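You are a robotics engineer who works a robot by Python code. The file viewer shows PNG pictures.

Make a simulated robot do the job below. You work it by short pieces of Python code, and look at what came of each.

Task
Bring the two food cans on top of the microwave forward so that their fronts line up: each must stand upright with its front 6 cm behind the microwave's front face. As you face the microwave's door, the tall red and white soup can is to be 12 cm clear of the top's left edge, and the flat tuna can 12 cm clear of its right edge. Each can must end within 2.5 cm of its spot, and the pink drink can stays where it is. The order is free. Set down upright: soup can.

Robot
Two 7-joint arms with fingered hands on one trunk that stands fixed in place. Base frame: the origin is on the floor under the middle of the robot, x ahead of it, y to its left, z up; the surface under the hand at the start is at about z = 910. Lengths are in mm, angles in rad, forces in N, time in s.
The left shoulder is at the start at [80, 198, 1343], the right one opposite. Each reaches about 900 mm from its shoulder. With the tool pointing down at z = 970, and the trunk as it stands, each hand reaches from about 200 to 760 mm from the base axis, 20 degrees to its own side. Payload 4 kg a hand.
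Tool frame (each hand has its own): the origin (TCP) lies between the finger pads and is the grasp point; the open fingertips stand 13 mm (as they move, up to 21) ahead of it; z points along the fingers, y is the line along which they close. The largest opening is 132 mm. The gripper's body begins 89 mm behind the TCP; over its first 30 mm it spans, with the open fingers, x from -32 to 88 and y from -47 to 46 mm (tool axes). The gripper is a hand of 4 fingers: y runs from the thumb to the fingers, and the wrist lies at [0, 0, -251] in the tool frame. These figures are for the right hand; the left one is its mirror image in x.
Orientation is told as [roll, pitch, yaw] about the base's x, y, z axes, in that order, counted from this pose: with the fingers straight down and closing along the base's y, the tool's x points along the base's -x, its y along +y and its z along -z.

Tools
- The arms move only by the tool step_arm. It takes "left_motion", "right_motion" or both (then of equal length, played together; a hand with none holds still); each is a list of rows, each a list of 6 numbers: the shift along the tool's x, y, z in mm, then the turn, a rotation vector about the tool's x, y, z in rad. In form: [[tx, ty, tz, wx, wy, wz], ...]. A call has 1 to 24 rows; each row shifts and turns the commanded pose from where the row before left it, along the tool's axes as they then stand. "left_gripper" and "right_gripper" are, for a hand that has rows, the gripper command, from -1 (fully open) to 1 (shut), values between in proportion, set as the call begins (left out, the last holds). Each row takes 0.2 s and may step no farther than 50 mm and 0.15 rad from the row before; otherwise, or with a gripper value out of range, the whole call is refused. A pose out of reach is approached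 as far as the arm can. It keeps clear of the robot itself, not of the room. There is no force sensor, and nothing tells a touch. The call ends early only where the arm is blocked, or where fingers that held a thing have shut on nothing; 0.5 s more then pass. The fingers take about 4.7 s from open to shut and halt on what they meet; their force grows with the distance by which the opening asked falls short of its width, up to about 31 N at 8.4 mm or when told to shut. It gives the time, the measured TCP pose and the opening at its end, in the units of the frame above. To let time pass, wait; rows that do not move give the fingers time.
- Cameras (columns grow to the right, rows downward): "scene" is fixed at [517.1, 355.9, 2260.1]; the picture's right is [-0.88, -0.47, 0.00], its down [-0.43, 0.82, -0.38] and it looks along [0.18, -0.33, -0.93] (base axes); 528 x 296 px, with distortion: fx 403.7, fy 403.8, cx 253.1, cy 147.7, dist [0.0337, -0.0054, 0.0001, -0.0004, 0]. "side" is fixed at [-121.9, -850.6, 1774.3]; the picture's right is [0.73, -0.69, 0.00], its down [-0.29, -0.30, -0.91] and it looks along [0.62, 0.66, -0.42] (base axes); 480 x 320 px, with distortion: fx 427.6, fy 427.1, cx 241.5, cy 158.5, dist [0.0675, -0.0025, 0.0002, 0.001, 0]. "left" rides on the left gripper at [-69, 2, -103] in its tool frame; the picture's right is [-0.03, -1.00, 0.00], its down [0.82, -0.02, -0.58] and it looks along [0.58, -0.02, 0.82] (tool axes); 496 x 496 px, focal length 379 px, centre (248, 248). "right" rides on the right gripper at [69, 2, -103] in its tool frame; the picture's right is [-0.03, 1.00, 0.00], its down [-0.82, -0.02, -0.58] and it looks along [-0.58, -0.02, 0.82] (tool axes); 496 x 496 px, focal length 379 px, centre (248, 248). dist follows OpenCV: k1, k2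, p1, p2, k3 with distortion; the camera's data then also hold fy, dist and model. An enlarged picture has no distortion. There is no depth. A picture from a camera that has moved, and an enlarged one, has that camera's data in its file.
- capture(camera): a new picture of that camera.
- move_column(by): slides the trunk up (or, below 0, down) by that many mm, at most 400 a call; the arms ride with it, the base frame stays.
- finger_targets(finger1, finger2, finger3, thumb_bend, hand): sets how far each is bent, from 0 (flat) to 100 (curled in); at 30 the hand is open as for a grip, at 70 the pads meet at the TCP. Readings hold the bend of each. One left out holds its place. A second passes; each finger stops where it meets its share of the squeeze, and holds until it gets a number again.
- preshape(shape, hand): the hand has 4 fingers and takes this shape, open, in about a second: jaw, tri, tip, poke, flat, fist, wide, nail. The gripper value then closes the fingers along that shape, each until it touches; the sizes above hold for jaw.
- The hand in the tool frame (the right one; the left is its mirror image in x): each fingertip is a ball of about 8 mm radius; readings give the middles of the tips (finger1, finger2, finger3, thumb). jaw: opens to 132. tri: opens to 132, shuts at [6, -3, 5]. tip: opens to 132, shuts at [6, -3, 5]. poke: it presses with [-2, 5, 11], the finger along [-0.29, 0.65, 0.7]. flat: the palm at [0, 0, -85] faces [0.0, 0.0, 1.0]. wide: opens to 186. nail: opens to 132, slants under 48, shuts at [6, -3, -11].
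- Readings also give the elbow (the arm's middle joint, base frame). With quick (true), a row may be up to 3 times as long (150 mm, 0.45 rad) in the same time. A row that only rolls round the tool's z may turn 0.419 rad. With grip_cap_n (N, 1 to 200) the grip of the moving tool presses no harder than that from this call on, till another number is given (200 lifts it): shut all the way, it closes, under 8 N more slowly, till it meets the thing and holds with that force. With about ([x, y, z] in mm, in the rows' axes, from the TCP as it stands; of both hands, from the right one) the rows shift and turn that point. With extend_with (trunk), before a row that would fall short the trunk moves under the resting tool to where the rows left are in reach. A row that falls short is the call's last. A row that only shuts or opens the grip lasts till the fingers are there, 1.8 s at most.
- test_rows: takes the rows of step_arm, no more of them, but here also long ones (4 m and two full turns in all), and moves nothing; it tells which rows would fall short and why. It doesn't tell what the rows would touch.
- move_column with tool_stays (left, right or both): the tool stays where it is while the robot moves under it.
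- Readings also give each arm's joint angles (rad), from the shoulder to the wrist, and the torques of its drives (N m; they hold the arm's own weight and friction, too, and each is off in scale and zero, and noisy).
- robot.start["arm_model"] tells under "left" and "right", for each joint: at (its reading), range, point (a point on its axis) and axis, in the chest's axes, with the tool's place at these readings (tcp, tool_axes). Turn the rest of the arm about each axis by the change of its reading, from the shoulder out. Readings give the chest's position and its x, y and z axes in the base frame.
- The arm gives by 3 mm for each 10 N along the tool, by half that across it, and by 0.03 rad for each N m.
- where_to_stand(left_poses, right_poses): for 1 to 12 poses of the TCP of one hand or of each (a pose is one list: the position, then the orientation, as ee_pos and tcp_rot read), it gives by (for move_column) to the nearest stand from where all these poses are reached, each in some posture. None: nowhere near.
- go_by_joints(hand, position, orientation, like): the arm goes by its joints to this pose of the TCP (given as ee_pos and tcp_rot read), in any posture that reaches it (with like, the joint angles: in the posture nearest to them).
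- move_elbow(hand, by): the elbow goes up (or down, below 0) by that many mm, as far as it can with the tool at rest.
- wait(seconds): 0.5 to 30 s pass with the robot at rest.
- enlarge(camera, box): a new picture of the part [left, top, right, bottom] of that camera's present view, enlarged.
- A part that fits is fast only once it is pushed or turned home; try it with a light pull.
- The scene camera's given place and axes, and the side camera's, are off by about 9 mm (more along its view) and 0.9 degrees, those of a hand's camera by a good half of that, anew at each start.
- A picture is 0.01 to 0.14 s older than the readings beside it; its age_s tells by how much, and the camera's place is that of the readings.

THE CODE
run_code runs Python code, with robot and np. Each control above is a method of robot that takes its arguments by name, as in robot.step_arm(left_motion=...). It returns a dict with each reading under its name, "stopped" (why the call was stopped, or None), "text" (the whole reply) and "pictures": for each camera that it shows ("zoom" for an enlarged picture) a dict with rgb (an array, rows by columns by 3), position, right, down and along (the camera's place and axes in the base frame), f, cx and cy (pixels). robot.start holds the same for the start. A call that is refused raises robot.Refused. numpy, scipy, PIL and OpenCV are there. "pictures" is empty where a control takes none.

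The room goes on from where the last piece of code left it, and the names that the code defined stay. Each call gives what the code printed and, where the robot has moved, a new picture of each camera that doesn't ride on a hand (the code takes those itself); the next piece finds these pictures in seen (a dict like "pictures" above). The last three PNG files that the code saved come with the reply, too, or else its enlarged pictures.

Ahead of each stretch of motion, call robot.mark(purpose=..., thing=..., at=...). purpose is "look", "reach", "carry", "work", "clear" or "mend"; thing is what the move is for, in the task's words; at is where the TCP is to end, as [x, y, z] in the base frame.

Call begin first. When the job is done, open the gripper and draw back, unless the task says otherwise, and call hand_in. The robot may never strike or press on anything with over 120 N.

Request:
begin()

```text
The code runs in /workdir/runs/start0.
clock: 0.0
left_ee_pos: [487.7, 662.5, 1283.2]
left_tcp_rot: [-0.001, 0.001, 0.001]
left_opening: 132.0
left_shape: jaw
left_bend: [30.0, 30.0, 30.0, 30.0]
left_fingertips: [[-17.9, 73.1, 4.8], [18.6, 73.9, 5.5], [17.8, -73.9, 5.2], [-18.3, -74.0, 4.3]]
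left_joint angles: [0.857, 1.803, -0.185, 0.442, 1.857, 2.852, 2.571]
left_joint torques: [-0.13, 21.38, 13.32, 6.63, 0.11, -0.03, 0.02]
left_elbow: [296.7, 444.8, 1426.2]
right_ee_pos: [644.1, -402.1, 1105.0]
right_tcp_rot: [0.0, 0.001, 0.0]
right_opening: 131.9
right_shape: jaw
right_bend: [30.0, 30.0, 30.0, 30.0]
right_fingertips: [[18.5, 74.8, 5.0], [-17.9, 73.8, 5.1], [-18.1, -74.3, 5.1], [18.3, -74.5, 5.3]]
right_joint angles: [0.353, 0.937, 0.496, 0.588, 1.977, 2.719, 0.054]
right_joint torques: [0.21, 19.1, 12.58, 8.24, -0.08, 0.01, 0.1]
right_elbow: [369.0, -302.7, 1253.9]
trunk travel left (down, up): [-752.0, 88.0]
chest position: [4.8, 1.8, 1342.9]
chest axes: [[1.0, 0.0, -0.0034], [0.0, 1.0, -0.0009], [0.0034, 0.0009, 1.0]]
at 0 s; pictures: scene, side
```

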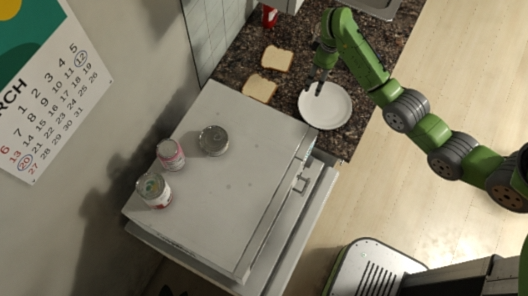

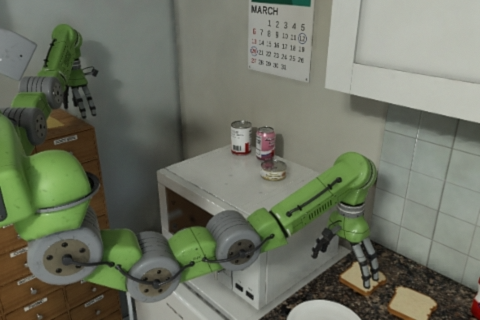

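```python
from PIL import Image
import json
print(robot.start.keys())
print(robot.start['arm_model'])
for k,v in robot.start['pictures'].items():
    print(k,{a:b for a,b in v.items() if a!='rgb'})
z1=robot.enlarge(camera='scene',box=[110,60,350,296])
z2=robot.enlarge(camera='side',box=[140,100,360,320])
for z in (z1,z2):
    print({a:(b if a!='rgb' else b.shape) for a,b in z['pictures']['zoom'].items()})
```

```text
dict_keys(['stopped', 'text', 'clock', 'left_ee_pos', 'left_tcp_rot', 'left_opening', 'left_shape', 'left_bend', 'left_fingertips', 'left_joint angles', 'left_joint torques', 'left_elbow', 'right_ee_pos', 'right_tcp_rot', 'right_opening', 'right_shape', 'right_bend', 'right_fingertips', 'right_joint angles', 'right_joint torques', 'right_elbow', 'trunk travel left (down, up)', 'chest position', 'chest axes', 'pictures', 'arm_model'])
{'left': {'at': [0.85626, 1.80275, -0.18413, 0.44139, 1.85703, 2.85134, 2.5707], 'range': [[-1.8675, 1.8675], [-1.15192, 2.16421], [-0.45379, 1.65806], [0.03491, 2.56563], [-2.86234, 2.86234], [-2.86234, 2.86234], [-3.00197, 3.00197]], 'point': [[75.1, 196.2, 100.6], [75.5, 196.3, 0.6], [182.5, 319.7, 39.7], [291.1, 445.1, 84.1], [358.6, 523.0, 98.5], [478.3, 661.2, 196.5], [478.7, 661.3, 126.5]], 'axis': [[-0.0034, -0.0009, 1.0], [0.7553, -0.6553, 0.002], [0.7553, -0.6553, 0.002], [0.7553, -0.6553, 0.002], [-0.5769, -0.6663, -0.4725], [-0.7315, -0.4686, 0.4953], [-0.0059, -0.0012, 1.0]], 'slides': [False, False, False, False, False, False, False], 'tcp': [479.8, 661.5, -54.8], 'tool_axes': [[-1.0, 0.0, -0.0058], [0.0, 1.0, 0.0012], [0.0059, 0.0012, -1.0]]}, 'right': {'at': [0.35168, 0.93794, 0.4962, 0.5887, 1.97693, 2.71957, 0.05393], 'range': [[-1.8675, 1.8675], [-1.15192, 2.16421], [-0.45379, 1.65806], [0.03491, 2.56563], [-2.86234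, 2.86234], [-2.86234, 2.86234], [-3.00197, 3.00197]], 'point': [[75.1, -198.8, 100.3], [75.5, -198.7, 0.2], [202.9, -245.3, -98.7], [363.7, -304.3, -85.5], [460.9, -340.0, -74.9], [635.8, -404.4, 16.2], [636.3, -404.3, -53.8]], 'axis': [[0.0034, 0.0009, -1.0], [-0.3445, -0.9388, -0.002], [-0.3445, -0.9388, -0.002], [-0.3445, -0.9388, -0.002], [0.8431, -0.3104, 0.4392], [0.868, 0.0469, -0.4943], [0.0067, 0.0011, -1.0]], 'slides': [False, False, False, False, False, False, False], 'tcp': [637.5, -404.1, -235.2], 'tool_axes': [[-1.0, 0.0004, -0.0067], [0.0004, 1.0, 0.0011], [0.0067, 0.0011, -1.0]]}}
scene {'position': array([ 517.1,  355.9, 2260.1]), 'right': array([-0.8846, -0.4664,  0.    ]), 'down': array([-0.4321,  0.8195, -0.3764]), 'along': array([ 0.1755, -0.3329, -0.9265]), 'f': 403.7, 'cx': 253.1, 'cy': 147.7, 'fy': 403.8, 'dist': array([ 0.0337, -0.0054,  0.0001, -0.0004,  0.    ]), 'model': 'radial', 'age_s': 0.111}
right {'position': array([ 575.8, -400.9, 1207.6]), 'right': array([ 0.0252,  0.9997, -0.001 ]), 'down': array([ 0.8165, -0.02  ,  0.577 ]), 'along': array([ 0.5768, -0.0154, -0.8167]), 'f': 378.8, 'cx': 248.0, 'cy': 248.0, 'age_s': 0.032}
left {'position': array([ 558.5,  665.2, 1387.3]), 'right': array([ 2.560e-02, -9.997e-01,  2.000e-04]), 'down': array([-0.8155, -0.0208,  0.5785]), 'along': array([-0.5783, -0.0149, -0.8157]), 'f': 378.8, 'cx': 248.0, 'cy': 248.0, 'age_s': 0.022}
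side {'position': array([-121.9, -850.6, 1774.3]), 'right': array([ 0.7285, -0.6851,  0.    ]), 'down': array([-0.2852, -0.3033, -0.9092]), 'along': array([ 0.6229,  0.6623, -0.4163]), 'f': 427.6, 'cx': 241.5, 'cy': 158.5, 'fy': 427.1, 'dist': array([ 0.0675, -0.0025,  0.0002,  0.001 ,  0.    ]), 'model': 'radial', 'age_s': 0.053}
{'position': array([ 517.1,  355.9, 2260.1]), 'right': array([-0.8846, -0.4664,  0.    ]), 'down': array([-0.4321,  0.8195, -0.3764]), 'along': array([ 0.1755, -0.3329, -0.9265]), 'f': 508.6, 'cx': 292.6, 'cy': 110.2, 'age_s': 0.111, 'rgb': (296, 528, 3)}
{'position': array([-121.9, -850.6, 1774.3]), 'right': array([ 0.7285, -0.6851,  0.    ]), 'down': array([-0.2852, -0.3033, -0.9092]), 'along': array([ 0.6229,  0.6623, -0.4163]), 'f': 625.8, 'cx': 227.7, 'cy': 85.5, 'age_s': 0.053, 'rgb': (320, 480, 3)}
at 0 s; pictures: 002_zoom.png, 003_zoom.png
```

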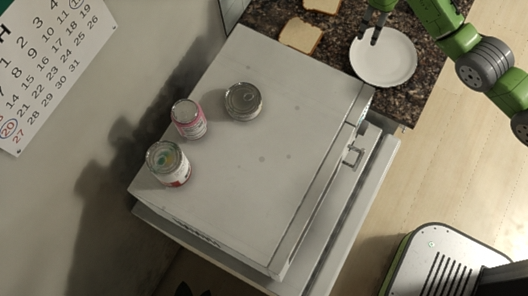

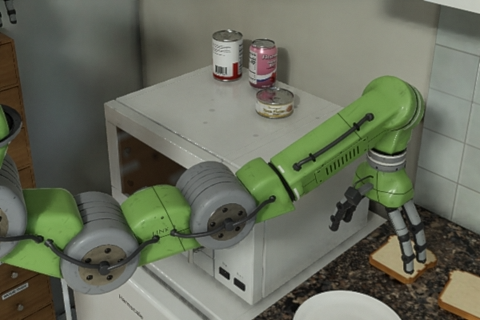

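```python
import cv2
def up(p,name,s=2):
    im=Image.fromarray(np.asarray(p['rgb']).astype('uint8'))
    im=im.resize((im.width*s,im.height*s),Image.LANCZOS); im.save(name)
def Z(cam,box):
    return robot.enlarge(camera=cam,box=box)['pictures']['zoom']
L0=robot.capture(camera='left')['pictures']['left']; R0=robot.capture(camera='right')['pictures']['right']
Image.fromarray(np.hstack([L0['rgb'],R0['rgb']]).astype('uint8')).save('hands.png')
sc_c=Z('scene',[115,115,255,215]); up(sc_c,'sc_c.png')
sd_c=Z('side',[210,112,318,188]); up(sd_c,'sd_c.png')
```

```text
at 0 s; pictures: hands.png, sc_c.png, sd_c.png
```

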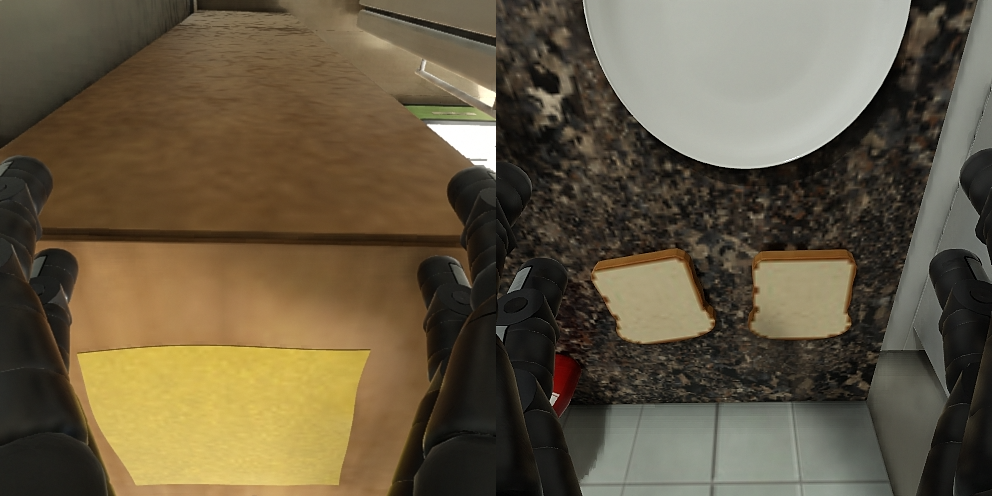

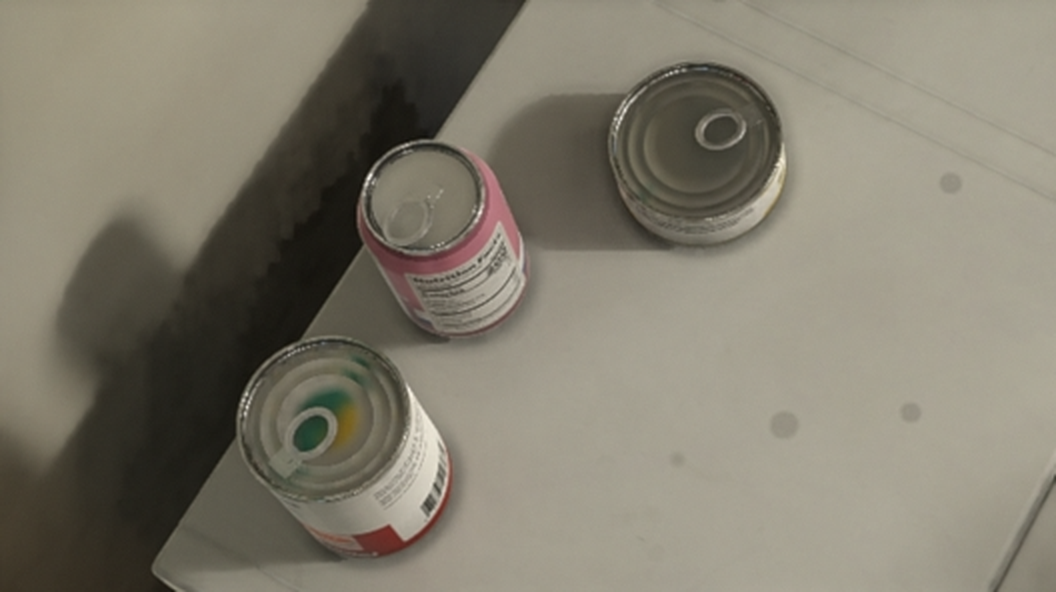

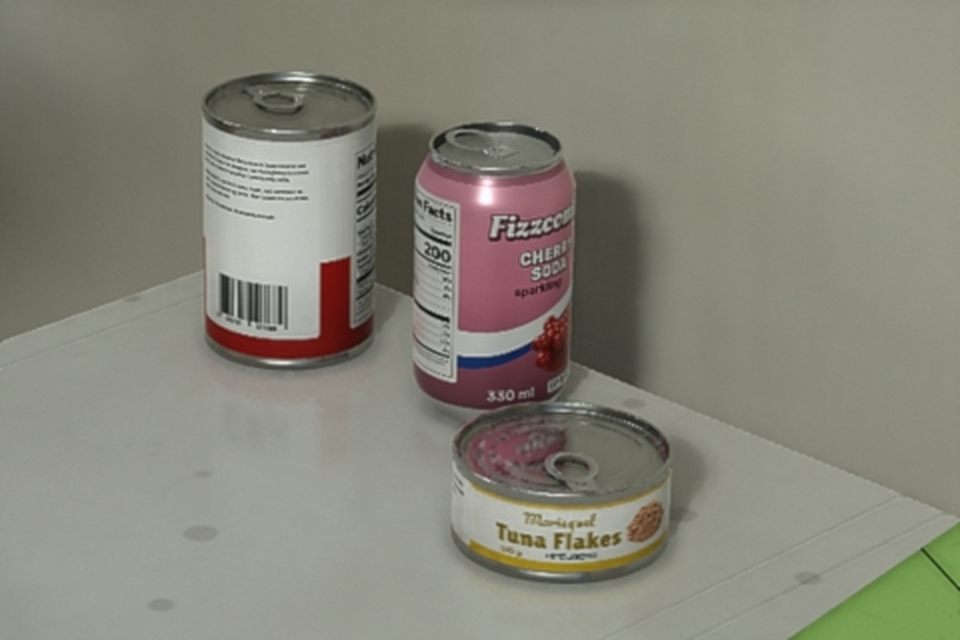

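```python
sc_a=Z('scene',[190,65,350,165]); up(sc_a,'sc_a.png')
sc_b=Z('scene',[200,190,340,296]); up(sc_b,'sc_b.png')
sd_a=Z('side',[145,140,255,225]); up(sd_a,'sd_a.png')
```

```text
at 0 s; pictures: sc_a.png, sc_b.png, sd_a.png
```

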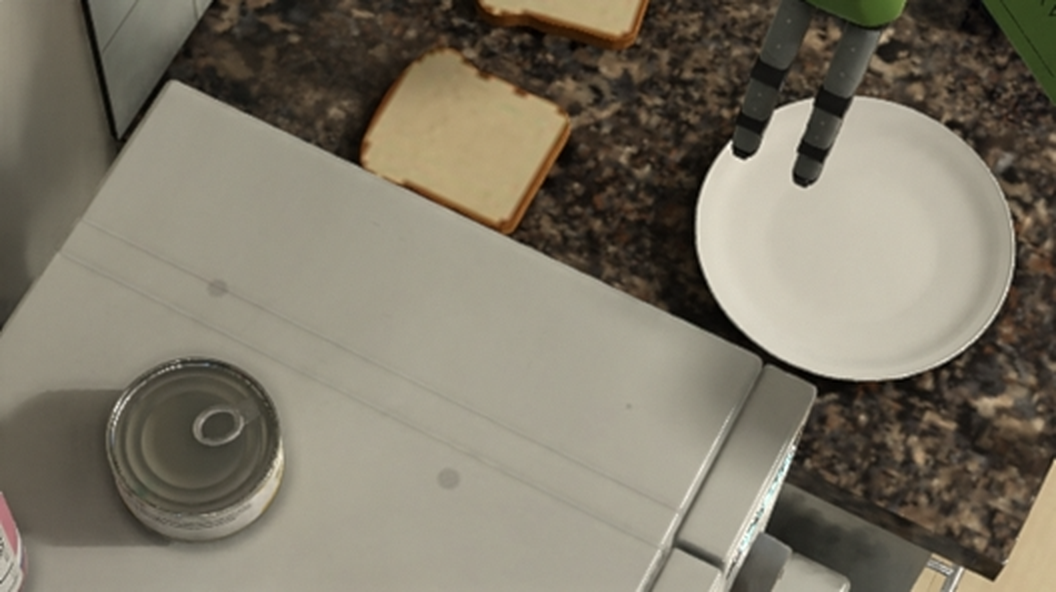

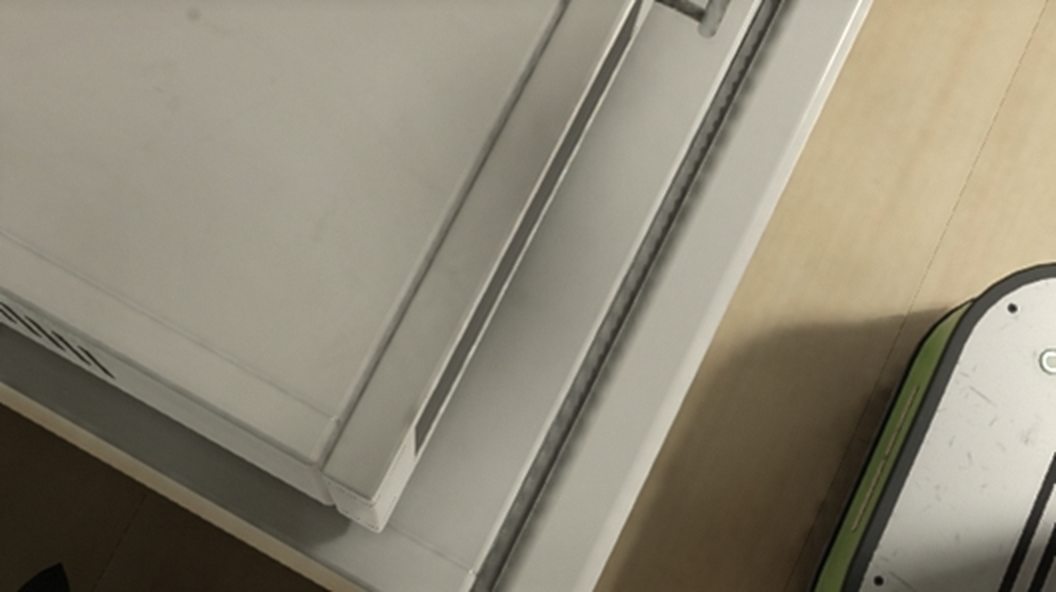

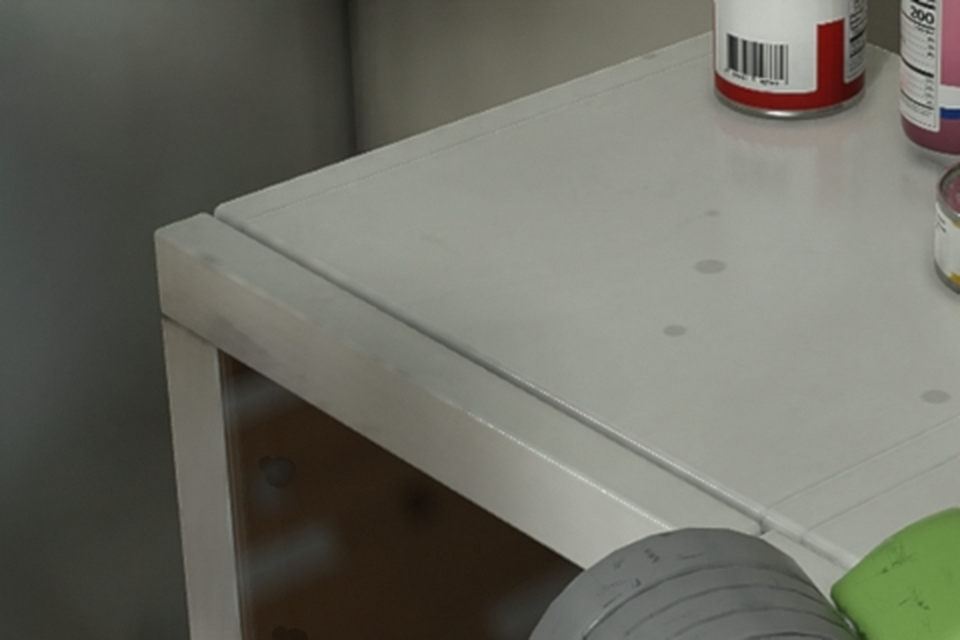

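```python
def ray(p,u,v,s=2):
    u=(u+0.5)/s-0.5; v=(v+0.5)/s-0.5
    x=(u-p['cx'])/p['f']; y=(v-p['cy'])/p.get('fy',p['f'])
    if 'dist' in p:
        K=np.array([[p['f'],0,p['cx']],[0,p['fy'],p['cy']],[0,0,1]])
        x,y=cv2.undistortPoints(np.array([[[u,v]]],float),K,np.array(p['dist']))[0,0]
    d=np.array(p['along'])+x*np.array(p['right'])+y*np.array(p['down'])
    return np.array(p['position'],float),d/np.linalg.norm(d)
def tri(*rs):
    A=np.zeros((3,3));b=np.zeros(3)
    for o,d in rs:
        M=np.eye(3)-np.outer(d,d);A+=M;b+=M@o
    X=np.linalg.solve(A,b)
    return X,[round(float(np.linalg.norm(np.cross(X-o,d))),1) for o,d in rs]
def onz(r,z):
    o,d=r; return o+d*(z-o[2])/d[2]
def proj(p,X,s=1):
    d=np.array(X,float)-p['position']
    x=d@p['right']/(d@p['along']); y=d@p['down']/(d@p['along'])
    if 'dist' in p:
        k1,k2,p1,p2,k3=p['dist']; r2=x*x+y*y; k=1+k1*r2+k2*r2*r2
        x,y=x*k+2*p1*x*y+p2*(r2+2*x*x), y*k+p1*(r2+2*y*y)+2*p2*x*y
    return np.stack([(p['cx']+p['f']*x+0.5)*s-0.5,(p['cy']+p.get('fy',p['f'])*y+0.5)*s-0.5],-1)
np.set_printoptions(precision=1,suppress=True)
M={'A':((sc_c,784,424),(sd_a,709,266)),'B':((sc_c,910,412),(sd_a,675,330)),'C':((sc_c,677,460),(sd_a,712,213)),'D':((sc_c,951,182),(sd_a,935,397)),
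'E':((sc_a,217,287),(sd_c,807,578)),'FL':((sc_b,371,503),(sd_a,156,232)),'seam':((sc_a,672,546),(sd_a,762,531)),
'soup':((sc_c,325,419),(sd_c,289,102)),'pink':((sc_c,424,196),(sd_c,495,146)),'tuna':((sc_c,697,142),(sd_c,562,449))}
for k,(a,b) in M.items():
    print(k,*tri(ray(*a),ray(*b)))
sc_h=Z('scene',[285,30,365,105]); up(sc_h,'sc_h.png')
sd_h=Z('side',[295,205,400,295]); up(sd_h,'sd_h.png')
sd_l=Z('side',[40,50,120,125]); up(sd_l,'sd_l.png')
```

```text
A [ 730.    96.7 1132.9] [8.7, 8.7]
B [ 678.9   62.2 1132.5] [8.2, 8.2]
C [ 767.4  136.6 1132.3] [8.5, 8.5]
D [ 717.6  -54.5 1133.1] [8.2, 8.2]
E [ 875.   -92.6 1133.9] [8.6, 8.6]
FL [ 574.5  302.3 1126.5] [7.1, 7.1]
seam [ 601.5  -76.3 1127.4] [8.4, 8.4]
soup [ 888.9  214.8 1243.3] [8.2, 8.2]
pink [ 904.7  106.6 1249.2] [8.5, 8.5]
tuna [ 832.2   -1.1 1170.6] [7.8, 7.8]
at 0 s; pictures: sc_h.png, sd_h.png, sd_l.png
```

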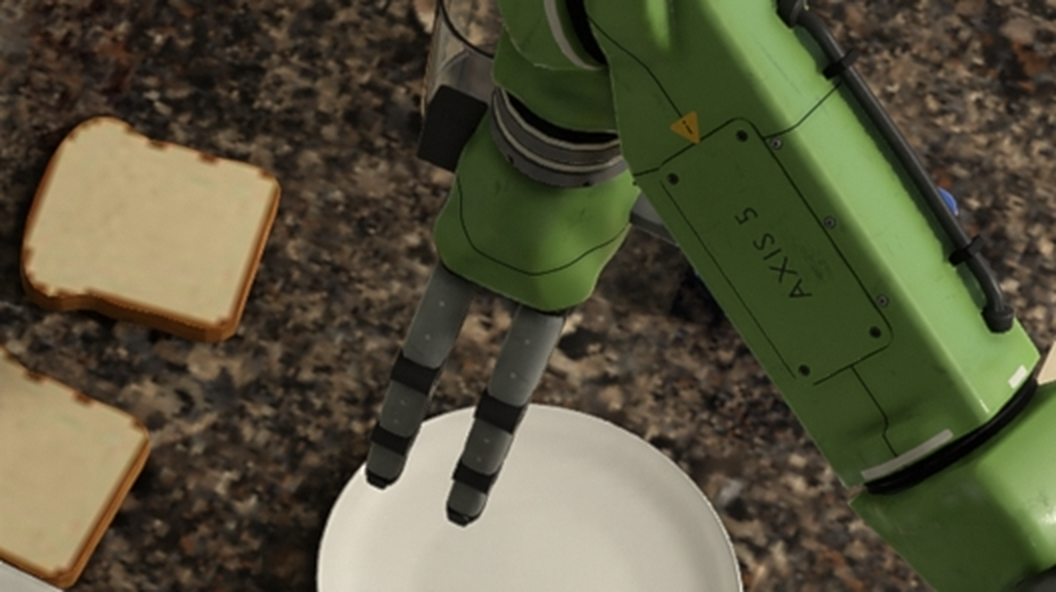

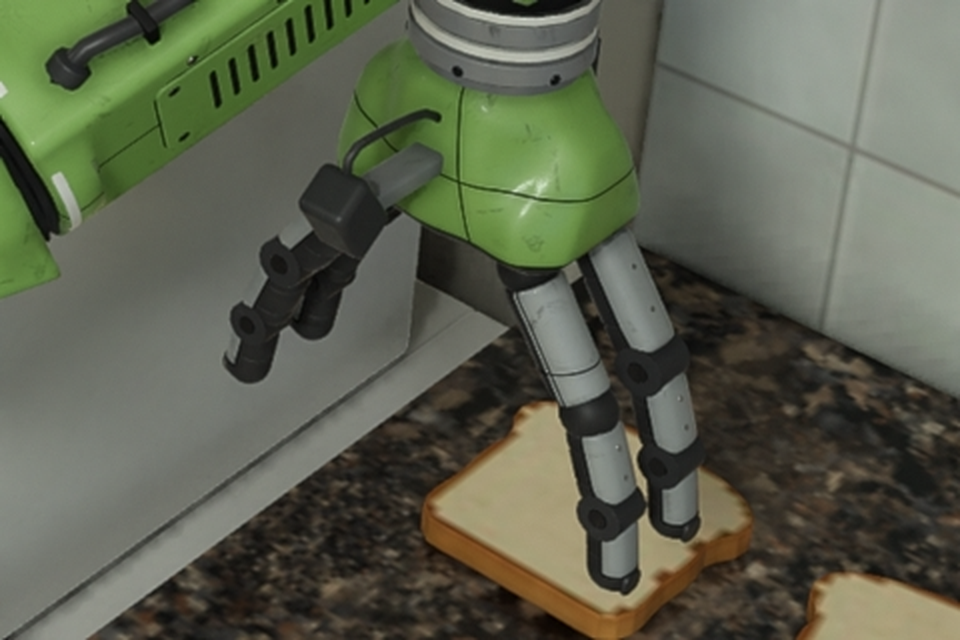

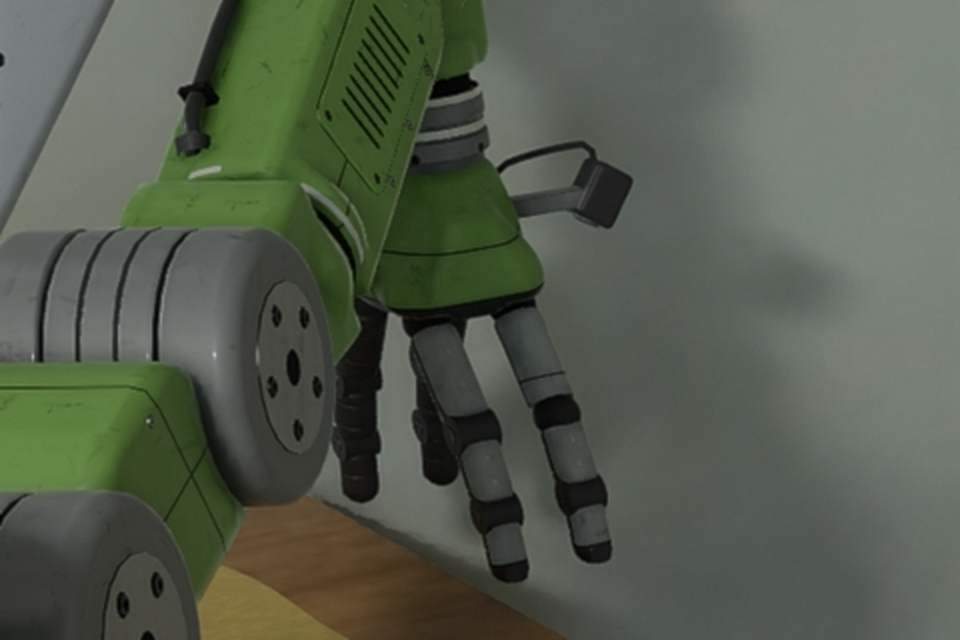

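```python
from scipy.spatial.transform import Rotation as Rot
from scipy.optimize import least_squares
R00=np.diag([-1.,1,-1])
def Rof(rpy): return Rot.from_euler('xyz',rpy).as_matrix()@R00
def tips(r,h):
    return np.array(r[h+'_ee_pos'])+np.array(r[h+'_fingertips'])@Rof(r[h+'_tcp_rot']).T
S=robot.start
tr=tips(S,'right'); tl=tips(S,'left')
print(tr,tl)
print(proj(sc_h,tr,2)); print(proj(sd_h,tr,2)); print(proj(sd_l,tl,2))
sd_b=Z('side',[320,250,450,320]); up(sd_b,'sd_b.png')
sc_d=Z('scene',[232,35,322,110]); up(sc_d,'sc_d.png')
r_b=Z('right',[80,150,400,470]); up(r_b,'r_b.png')
```

```text
[[ 625.6 -327.3 1100. ]
 [ 662.  -328.3 1099.9]
 [ 662.2 -476.4 1099.9]
 [ 625.8 -476.6 1099.7]] [[ 505.5  735.6 1278.3]
 [ 469.   736.4 1277.6]
 [ 470.   588.6 1278.1]
 [ 506.1  588.5 1279. ]]
[[499.1 518.6]
 [419.9 481. ]
 [563.4 214.9]
 [641.5 248.2]]
[[250.7 345.7]
 [315.  305.1]
 [676.8 501. ]
 [617.3 552.6]]
[[448.5 458.7]
 [368.4 476.8]
 [518.6 554.2]
 [599.9 533.3]]
at 0 s; pictures: sd_b.png, sc_d.png, r_b.png
```

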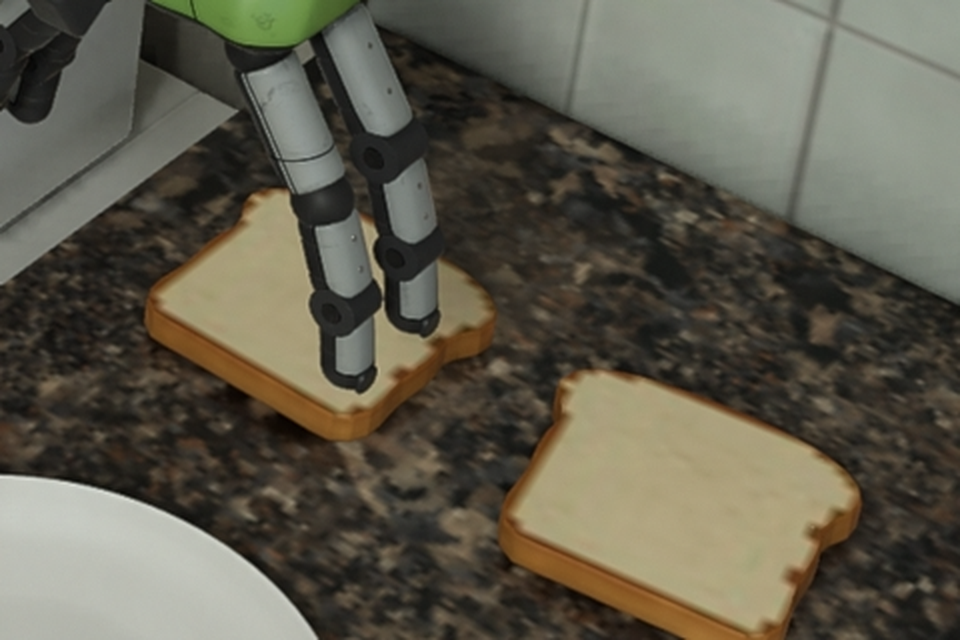

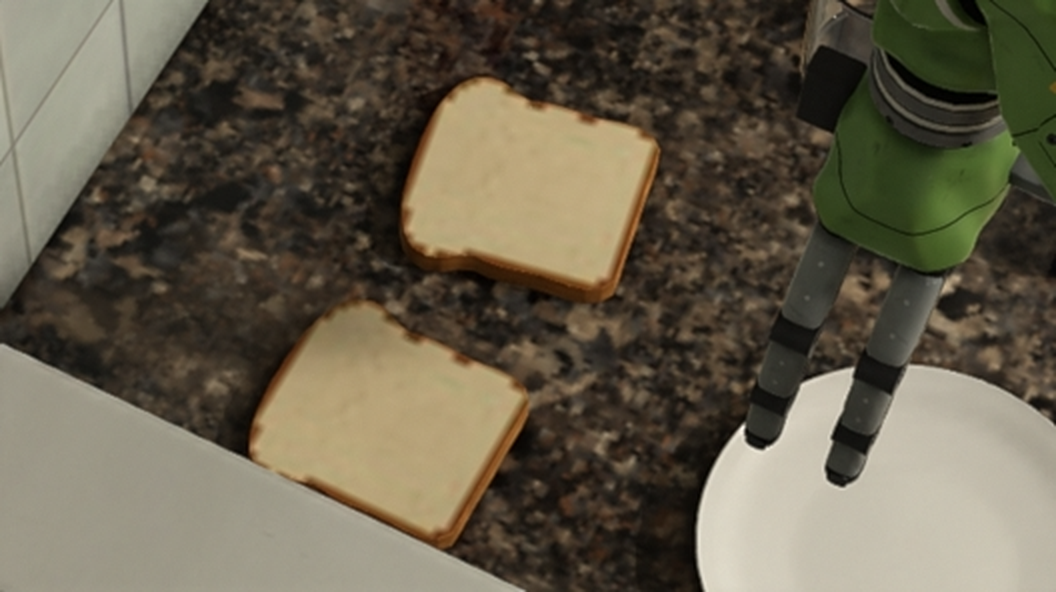

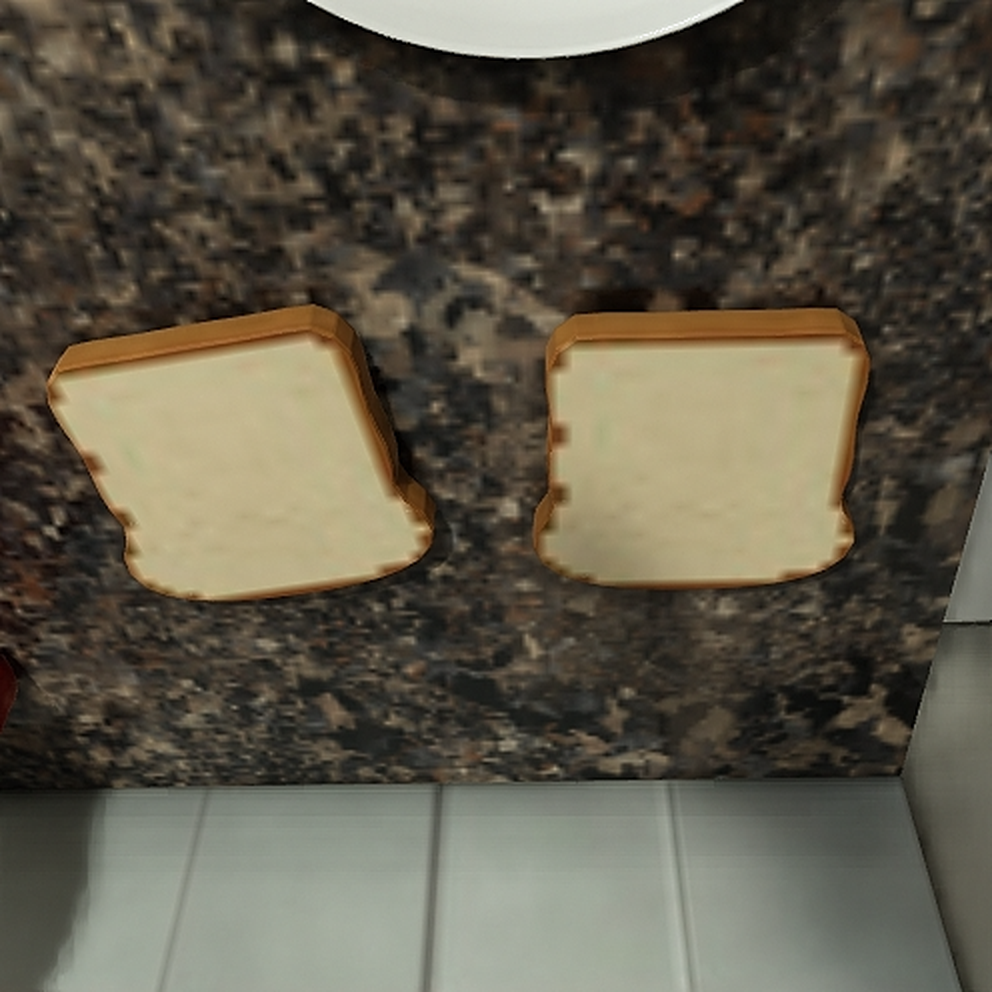

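```python
CN=['scene','side','right','left']
for p in (sc_a,sc_b,sc_c,sc_d,sc_h): p['cam']='scene'
for p in (sd_a,sd_b,sd_c,sd_h,sd_l): p['cam']='side'
r_b['cam']='right'; R0['cam']='right'; L0['cam']='left'
def Z(cam,box):
    p=robot.enlarge(camera=cam,box=box)['pictures']['zoom']; p['cam']=cam; return p
def CAP(cam):
    p=robot.capture(camera=cam)['pictures'][cam]; p['cam']=cam; return p
COR={c:np.zeros(6) for c in CN}
def fix(p,c=None):
    c=COR[p['cam']] if c is None else c
    B=np.stack([p['right'],p['down'],p['along']],1)
    B2=B@Rot.from_rotvec(c[3:]).as_matrix()
    q=dict(p); q['position']=p['position']+B@c[:3]; q['right'],q['down'],q['along']=B2.T
    return q
known=[(sc_h,465,504,tr[0]),(sc_h,384,466,tr[1]),(sd_h,248,358,tr[0]),(sd_h,314,316,tr[1]),(sd_h,674,515,tr[2]),(sd_h,612,566,tr[3]),
(sd_l,440,467,tl[0]),(sd_l,360,484,tl[1]),(sd_l,509,563,tl[2]),(sd_l,592,543,tl[3])]
PT={k:list(v) for k,v in M.items()}
PT.update({'b11':[(r_b,94,463),(sc_d,589,120),(sd_b,795,575)],'b12':[(r_b,124,517),(sc_d,537,105),(sd_b,815,530)],
'b21':[(r_b,560,434),(sc_d,463,358),(sd_b,402,376)],'b22':[(r_b,561,493),(sc_d,414,338),(sd_b,438,343)],
't1':[(r_b,441,784),(sd_b,792,220),(sc_d,131,112)],'t2':[(r_b,671,781),(sd_b,568,113),(sc_d,30,262)]})
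def BA():
    names=list(PT)
    X0=np.array([tri(*[ray(fix(p),u,v) for p,u,v in PT[n]])[0] for n in names])
    def res(x):
        C={c:x[6*i:6*i+6]*np.array([1,1,1,1e-3,1e-3,1e-3]) for i,c in enumerate(CN)}
        X=dict(zip(names,x[24:].reshape(-1,3))); r=[]
        for c in CN:
            k=1 if c in('scene','side') else .55
            r+=list(C[c]/(k*np.array([6,6,10,.009,.009,.009])))
        for p,u,v,P in known:
            o,d=ray(fix(p,C[p['cam']]),u,v); r+=list(np.cross(P-o,d)/1.5)
        for n in names:
            for p,u,v in PT[n]:
                o,d=ray(fix(p,C[p['cam']]),u,v); r+=list(np.cross(X[n]-o,d)/(0.5 if len(n)==1 else 1.2))
        zs=np.array([X[n][2] for n in 'ABCDE']); r+=list((zs-zs.mean())/0.5)
        r+=[(X['t1'][2]-910)/5,(X['t2'][2]-X['t1'][2])/1.5]
        return np.array(r)
    s=least_squares(res,np.r_[np.zeros(24),X0.ravel()])
    for i,c in enumerate(CN):
        COR[c]=s.x[6*i:6*i+6]*np.array([1,1,1,1e-3,1e-3,1e-3]); print(c,s.x[6*i:6*i+6])
    X=dict(zip(names,s.x[24:].reshape(-1,3)))
    for n in names: print(n,X[n],tri(*[ray(fix(p),u,v) for p,u,v in PT[n]])[1])
    print('cost',s.cost)
    return X
X=BA()
zt=np.mean([X[n][2] for n in 'ABCDE']); print(zt)
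for n,a in {'FLdoor':(sc_b,371,503),'FLbody':(sc_b,318,466),'BL':(sc_c,152,569),'BR':(sc_a,172,79),'FRbody':(sc_a,762,360),'FRdoor':(sc_a,817,388),'Fmid':(sc_b,632,0),'F2':(sc_a,724,568)}.items():
    print(n,onz(ray(fix(a[0]),a[1],a[2]),zt))
```

```text
scene [ 2.1  5.1  6.8 -1.5 11.  -7.7]
side [ 2.7 -2.   4.2  1.2 -0.3  0.5]
right [-1.1 -0.1  0.4 -3.1 -2.3  2.2]
left [ 0. -0. -0. -0.  0. -0.]
A [ 718.3   92.  1139.8] [0.3, 0.3]
B [ 667.9   57.7 1139.7] [0.1, 0.1]
C [ 755.   131.4 1139.5] [0.1, 0.1]
D [ 706.3  -57.8 1139.7] [0.1, 0.1]
E [ 861.7  -95.3 1139.7] [0.3, 0.3]
FL [ 564.4  295.  1135.4] [1.1, 1.1]
seam [ 591.5  -79.6 1134.8] [0.6, 0.6]
soup [ 875.8  209.4 1248.1] [0.6, 0.6]
pink [ 891.9  102.4 1253.4] [0.1, 0.1]
tuna [ 819.7   -4.6 1176.2] [0.5, 0.5]
b11 [ 835.2 -548.8  925.7] [0.4, 0.8, 0.4]
b12 [ 861.2 -544.2  925.7] [0.9, 0.6, 0.5]
b21 [ 827.8 -397.4  924.3] [0.5, 0.1, 0.5]
b22 [ 854.1 -396.9  924.1] [0.6, 0.7, 0.2]
t1 [1041.7 -451.3  912.1] [0.9, 0.5, 0.5]
t2 [1041.6 -351.   912.2] [0.6, 0.1, 0.6]
cost 7.763982844449414
1139.6853775379611
FLdoor [ 563.3  295.8 1139.7]
FLbody [ 593.1  292.9 1139.7]
BL [ 945.2  293.4 1139.7]
BR [ 945.4 -192.4 1139.7]
FRbody [ 595.3 -191.9 1139.7]
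FRdoor [ 563.9 -190.9 1139.7]
Fmid [ 562.7   19.7 1139.7]
F2 [ 563.9  -79.8 1139.7]
at 0 s; pictures: none, as the robot has not moved
```

```python
from PIL import ImageDraw
def circ(c,r,z,n=90):
    a=np.linspace(0,2*np.pi,n); return np.stack([c[0]+r*np.cos(a),c[1]+r*np.sin(a),np.full(n,z)],1)
def overlay(p,curves,name,s=2,pts=()):
    im=Image.fromarray(np.asarray(p['rgb']).astype('uint8')); im=im.resize((im.width*s,im.height*s),Image.LANCZOS)
    d=ImageDraw.Draw(im)
    for c in curves:
        for u,v in proj(fix(p),c,s): d.ellipse([u-1,v-1,u+1,v+1],fill=(0,255,255))
    for P in pts:
        u,v=proj(fix(p),P,s); d.ellipse([u-3,v-3,u+3,v+3],fill=(255,0,0))
    im.save(name)
cans={'soup':((875.8,209.4),37.3,109),'pink':((891.9,102.4),33,114),'tuna':((819.7,-4.6),42.3,37)}
cv=[circ(c,r,z) for c,r,h in cans.values() for z in (zt,zt+h)]
overlay(sc_c,cv,'o1.png'); overlay(sd_c,cv,'o2.png')
def pose(c,z,tilt,yaw,ahead=12):
    rpy=[0,-np.radians(tilt),np.radians(yaw)]; R=Rof(rpy)
    return np.array([c[0],c[1],z])-ahead*R[:,2],rpy
def rows_between(P0,R0_,path):
    rows=[];P,R=np.array(P0,float),R0_
    for Pn,Rn in path:
        rows.append([float(a) for a in np.r_[R.T@(Pn-P),Rot.from_matrix(R.T@Rn).as_rotvec()]]); P,R=Pn,Rn
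    return rows
P0=np.array(S['left_ee_pos']);RL0=Rof(S['left_tcp_rot'])
for nm,c,z,t,y in [('soup',cans['soup'][0],1212,55,-25),('soup',cans['soup'][0],1212,50,-25),('soupT',(661,137),1212,55,-25),('tuna',cans['tuna'][0],1160,28,-15),('tuna',cans['tuna'][0],1160,31,-15),('tuna',cans['tuna'][0],1160,34,-15),('tunaT',(666,-30),1160,31,-15)]:
    P,rpy=pose(c,z,t,y)
    print(nm,t,y,P,Rof(rpy)[:,2].round(2).tolist(),robot.test_rows(left_motion=rows_between(P0,RL0,[(P,Rof(rpy))]))['text'])
```

```text
soup 55 -25 [ 866.9  213.6 1218.9] [0.74, -0.35, -0.57] left hand would fall short: row 1 (row 1: joint 7 at its end (1 is at the shoulder); short by 283.0 mm and 0.506 rad; another posture of the arm reaches the last pose; with extend_with the robot looks for a place from which the rows are in reach)
left fingertips at the last pose, as now bent (base frame): [[909.0, 273.0, 1232.0], [891.0, 282.0, 1202.0], [828.0, 148.0, 1202.0], [846.0, 139.0, 1231.0]]
soup 50 -25 [ 867.5  213.3 1219.7] [0.69, -0.32, -0.64] left hand would fall short: row 1 (row 1: joint 7 at its end (1 is at the shoulder); short by 272.0 mm and 0.436 rad; another posture of the arm reaches the last pose; with extend_with the robot looks for a place from which the rows are in reach)
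left fingertips at the last pose, as now bent (base frame): [[911.0, 272.0, 1231.0], [890.0, 282.0, 1204.0], [827.0, 148.0, 1203.0], [848.0, 138.0, 1231.0]]
soupT 55 -25 [ 652.1  141.2 1218.9] [0.74, -0.35, -0.57] left hand would fall short: row 1 (row 1: joint 6, 7 at its end (1 is at the shoulder); short by 210.0 mm and 0.401 rad; another posture of the arm reaches the last pose; with extend_with the robot looks for a place from which the rows are in reach)
left fingertips at the last pose, as now bent (base frame): [[694.0, 201.0, 1231.0], [676.0, 210.0, 1202.0], [613.0, 76.0, 1201.0], [632.0, 67.0, 1231.0]]
tuna 28 -15 [ 814.3   -3.1 1170.6] [0.45, -0.12, -0.88] left hand would fall short: row 1 (row 1: joint 6, 7 at its end (1 is at the shoulder); short by 421.0 mm and 0.314 rad; another posture of the arm reaches the last pose; with extend_with the robot looks for a place from which the rows are in reach)
left fingertips at the last pose, as now bent (base frame): [[849.0, 62.0, 1175.0], [818.0, 71.0, 1158.0], [780.0, -72.0, 1158.0], [810.0, -81.0, 1175.0]]
tuna 31 -15 [ 813.7   -3.  1170.3] [0.5, -0.13, -0.86] left hand would fall short: row 1 (row 1: joint 6, 7 at its end (1 is at the shoulder); short by 424.0 mm and 0.332 rad; another posture of the arm reaches the last pose; with extend_with the robot looks for a place from which the rows are in reach)
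left fingertips at the last pose, as now bent (base frame): [[848.0, 62.0, 1176.0], [818.0, 71.0, 1157.0], [780.0, -72.0, 1157.0], [810.0, -80.0, 1175.0]]
tuna 34 -15 [ 813.2   -2.9 1169.9] [0.54, -0.14, -0.83] left hand would fall short: row 1 (row 1: joint 6, 7 at its end (1 is at the shoulder); short by 426.0 mm and 0.367 rad; another posture of the arm reaches the last pose; with extend_with the robot looks for a place from which the rows are in reach)
left fingertips at the last pose, as now bent (base frame): [[847.0, 63.0, 1176.0], [819.0, 70.0, 1156.0], [780.0, -72.0, 1156.0], [809.0, -80.0, 1176.0]]
tunaT 31 -15 [ 660.   -28.4 1170.3] [0.5, -0.13, -0.86] left hand would fall short: row 1 (row 1: joint 4, 6 at its end (1 is at the shoulder); short by 659.0 mm and 0.559 rad; another posture of the arm reaches the last pose; with extend_with the robot looks for a place from which the rows are in reach)
left fingertips at the last pose, as now bent (base frame): [[694.0, 37.0, 1176.0], [665.0, 45.0, 1157.0], [626.0, -98.0, 1157.0], [656.0, -106.0, 1175.0]]
at 0 s; pictures: scene, side, o1.png, o2.png
```

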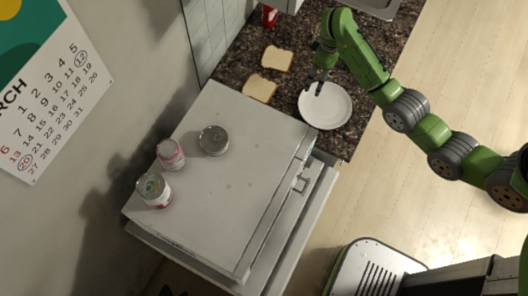

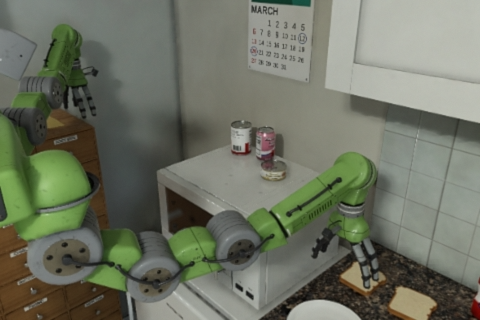

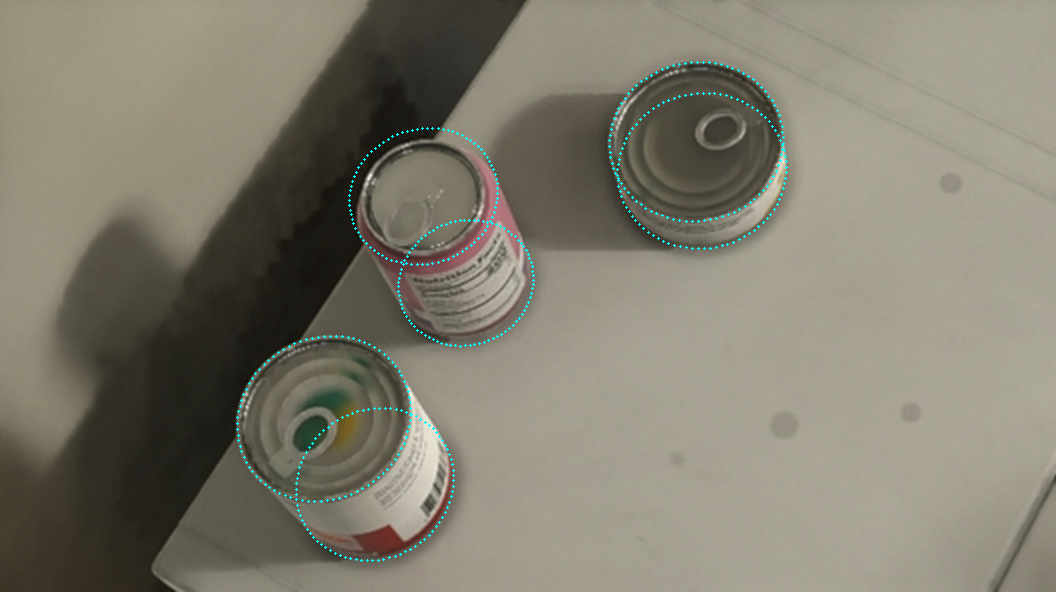

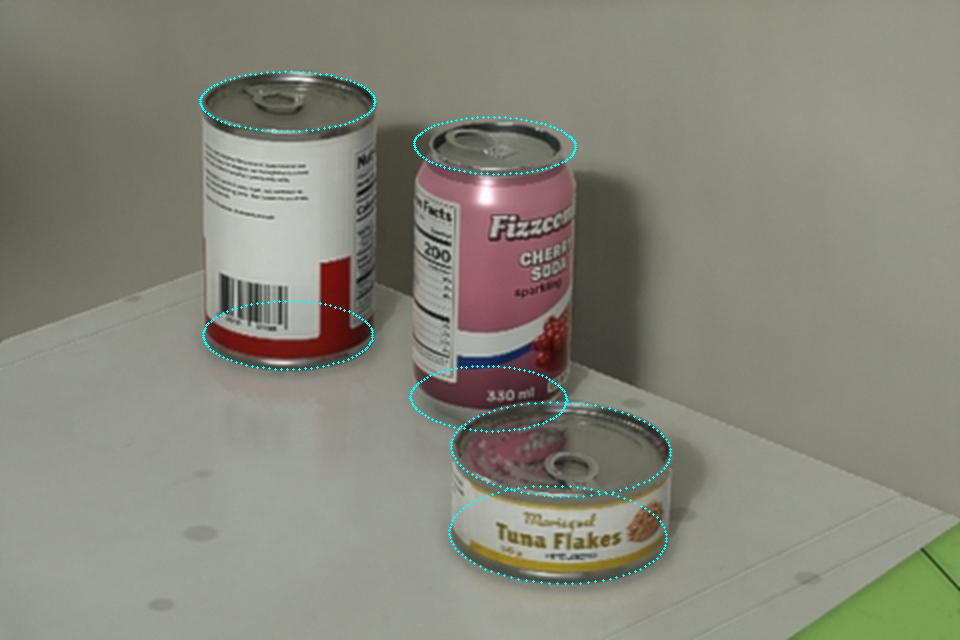

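```python
AM=S['arm_model']
CH=np.array(S['chest position']); CA=np.array(S['chest axes']).T
def fk(h,q,dz=0,full=False):
    m=AM[h]; R=np.eye(3); t=np.zeros(3); pts=[];ax=[]
    for i in range(7):
        p=np.array(m['point'][i]); a=np.array(m['axis'][i]); a=a/np.linalg.norm(a)
        pts.append(CH+CA@(R@p+t)+[0,0,dz]); ax.append(CA@R@a)
        Ri=Rot.from_rotvec(a*(q[i]-m['at'][i])).as_matrix()
        t=t+R@(p-Ri@p); R=R@Ri
    P=CH+CA@(R@np.array(m['tcp'])+t)+[0,0,dz]; Rt=CA@R@np.array(m['tool_axes']).T
    return (P,Rt,np.array(pts),np.array(ax)) if full else (P,Rt)
def ik(h,P,R,q0,dz=0,w=0.3):
    lo,hi=np.array(AM[h]['range']).T
    q0=np.clip(q0,lo+1e-3,hi-1e-3)
    def f(q):
        p,r=fk(h,q,dz); return np.r_[p-P,300*Rot.from_matrix(r@R.T).as_rotvec(),w*(q-q0)]
    def J(q):
        p,r,pts,ax=fk(h,q,dz,True); return np.vstack([np.cross(ax,p-pts).T,300*ax.T,w*np.eye(7)])
    s=least_squares(f,q0,J,bounds=(lo,hi),max_nfev=80)
    return s.x,np.linalg.norm(s.fun[:6])
np.set_printoptions(precision=2,suppress=True)
for h in('left','right'): print(fk(h,S[h+'_joint angles']))
def sols(h,P,R,dz=0):
    out=[]
    for a in(-2,0,2):
        for b in(-1.8,1.8):
            for c in(-2,0,2):
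                q,e=ik(h,P,R,np.array([0,1.1,.4,.5,a,b,c]),dz,0.05)
                if e<1 and not any(np.abs(q[4:]-o[4:]).max()<.5 for o in out): out.append(q)
    return out
for h,nm,c,z,t,y in [('left','soup',cans['soup'][0],1212,55,-25),('left','soupT',(661,137),1212,55,-25),('left','tuna',cans['tuna'][0],1160,33,-15),('left','tunaT',(666,-30),1160,33,-15),('right','tuna',cans['tuna'][0],1160,33,15),('right','tunaT',(666,-30),1160,33,15)]:
    P,rpy=pose(c,z,t,y)
    for flip in(0,1):
        R=Rof(rpy)@Rot.from_rotvec([0,0,np.pi*flip]).as_matrix()
        print(h,nm,'flip',flip,*sols(h,P,R),sep='\n   ')
```

```text
(array([ 484.15,  663.45, 1285.81]), array([[-1., -0.,  0.],
       [-0.,  1., -0.],
       [-0., -0., -1.]]))
(array([ 640.91, -403.24, 1105.04]), array([[-1.,  0.,  0.],
       [ 0.,  1.,  0.],
       [-0.,  0., -1.]]))
left
   soup
   flip
   0
   [ 0.17  1.05  0.36  0.6   0.93 -1.41  1.39]
left
   soup
   flip
   1
   [ 0.17  1.02  0.46  0.49  0.92 -1.38 -1.79]
left
   soupT
   flip
   0
   [ 0.08  0.05  1.09  1.36  1.06 -1.97  1.92]
   [ 0.08  0.36  0.54  1.76  2.8   2.18 -2.57]
left
   soupT
   flip
   1
   [ 0.08  0.25  0.74  1.62  1.14 -2.11 -1.1 ]
   [0.08 0.4  0.46 1.81 2.79 2.2  0.57]
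left
   tuna
   flip
   0
   [-0.27  1.19  0.3   0.46  0.49 -1.64  2.07]
   [-0.27  1.22  0.16  0.6   2.62  1.69 -2.08]
left
   tuna
   flip
   1
   [-0.27  1.18  0.44  0.25  0.45 -1.54 -1.11]
   [-0.27  1.24  0.12  0.64  2.62  1.7   1.06]
left
   tunaT
   flip
   0
   [-0.4   0.37  1.12  0.79  0.65 -2.12  2.41]
   [-0.4   0.62  0.52  1.32  2.15  2.4  -2.39]
left
   tunaT
   flip
   1
   [-0.4   0.45  0.9   1.01  0.72 -2.24 -0.67]
   [-0.4   0.33  1.64  0.03  2.53  1.73  1.17]
   [-0.4   0.7   0.34  1.44  2.1   2.47  0.7 ]
right
   tuna
   flip
   0
   [-0.25  1.15  0.47  0.27  0.47 -1.56 -1.12]
   [-0.25  1.22  0.13  0.66  2.62  1.73  1.03]
right
   tuna
   flip
   1
   [-0.25  1.17  0.31  0.48  0.51 -1.66  2.06]
   [-0.25  1.2   0.18  0.62  2.62  1.71 -2.1 ]
right
   tunaT
   flip
   0
   [-0.28  0.41  0.86  1.16  0.86 -2.35 -0.68]
   [-0.28  0.19  1.65  0.26  2.55  1.85  1.  ]
   [-0.28  0.65  0.37  1.52  2.09  2.57  0.54]
right
   tunaT
   flip
   1
   [-0.28  0.26  1.26  0.78  0.72 -2.12  2.32]
   [-0.28  0.55  0.55  1.39  2.15  2.5  -2.54]
   [-0.28  0.2   1.47  0.52  2.48  1.98 -2.21]
at 0 s; pictures: none, as the robot has not moved
```

```python
SC=dict(S['pictures']['scene'],cam='scene'); SD=dict(S['pictures']['side'],cam='side')
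up(SC,'SC.png');up(SD,'SD.png')
sc_k=Z('scene',[180,0,340,90]); up(sc_k,'sc_k.png')
```

```text
at 0 s; pictures: SC.png, SD.png, sc_k.png
```

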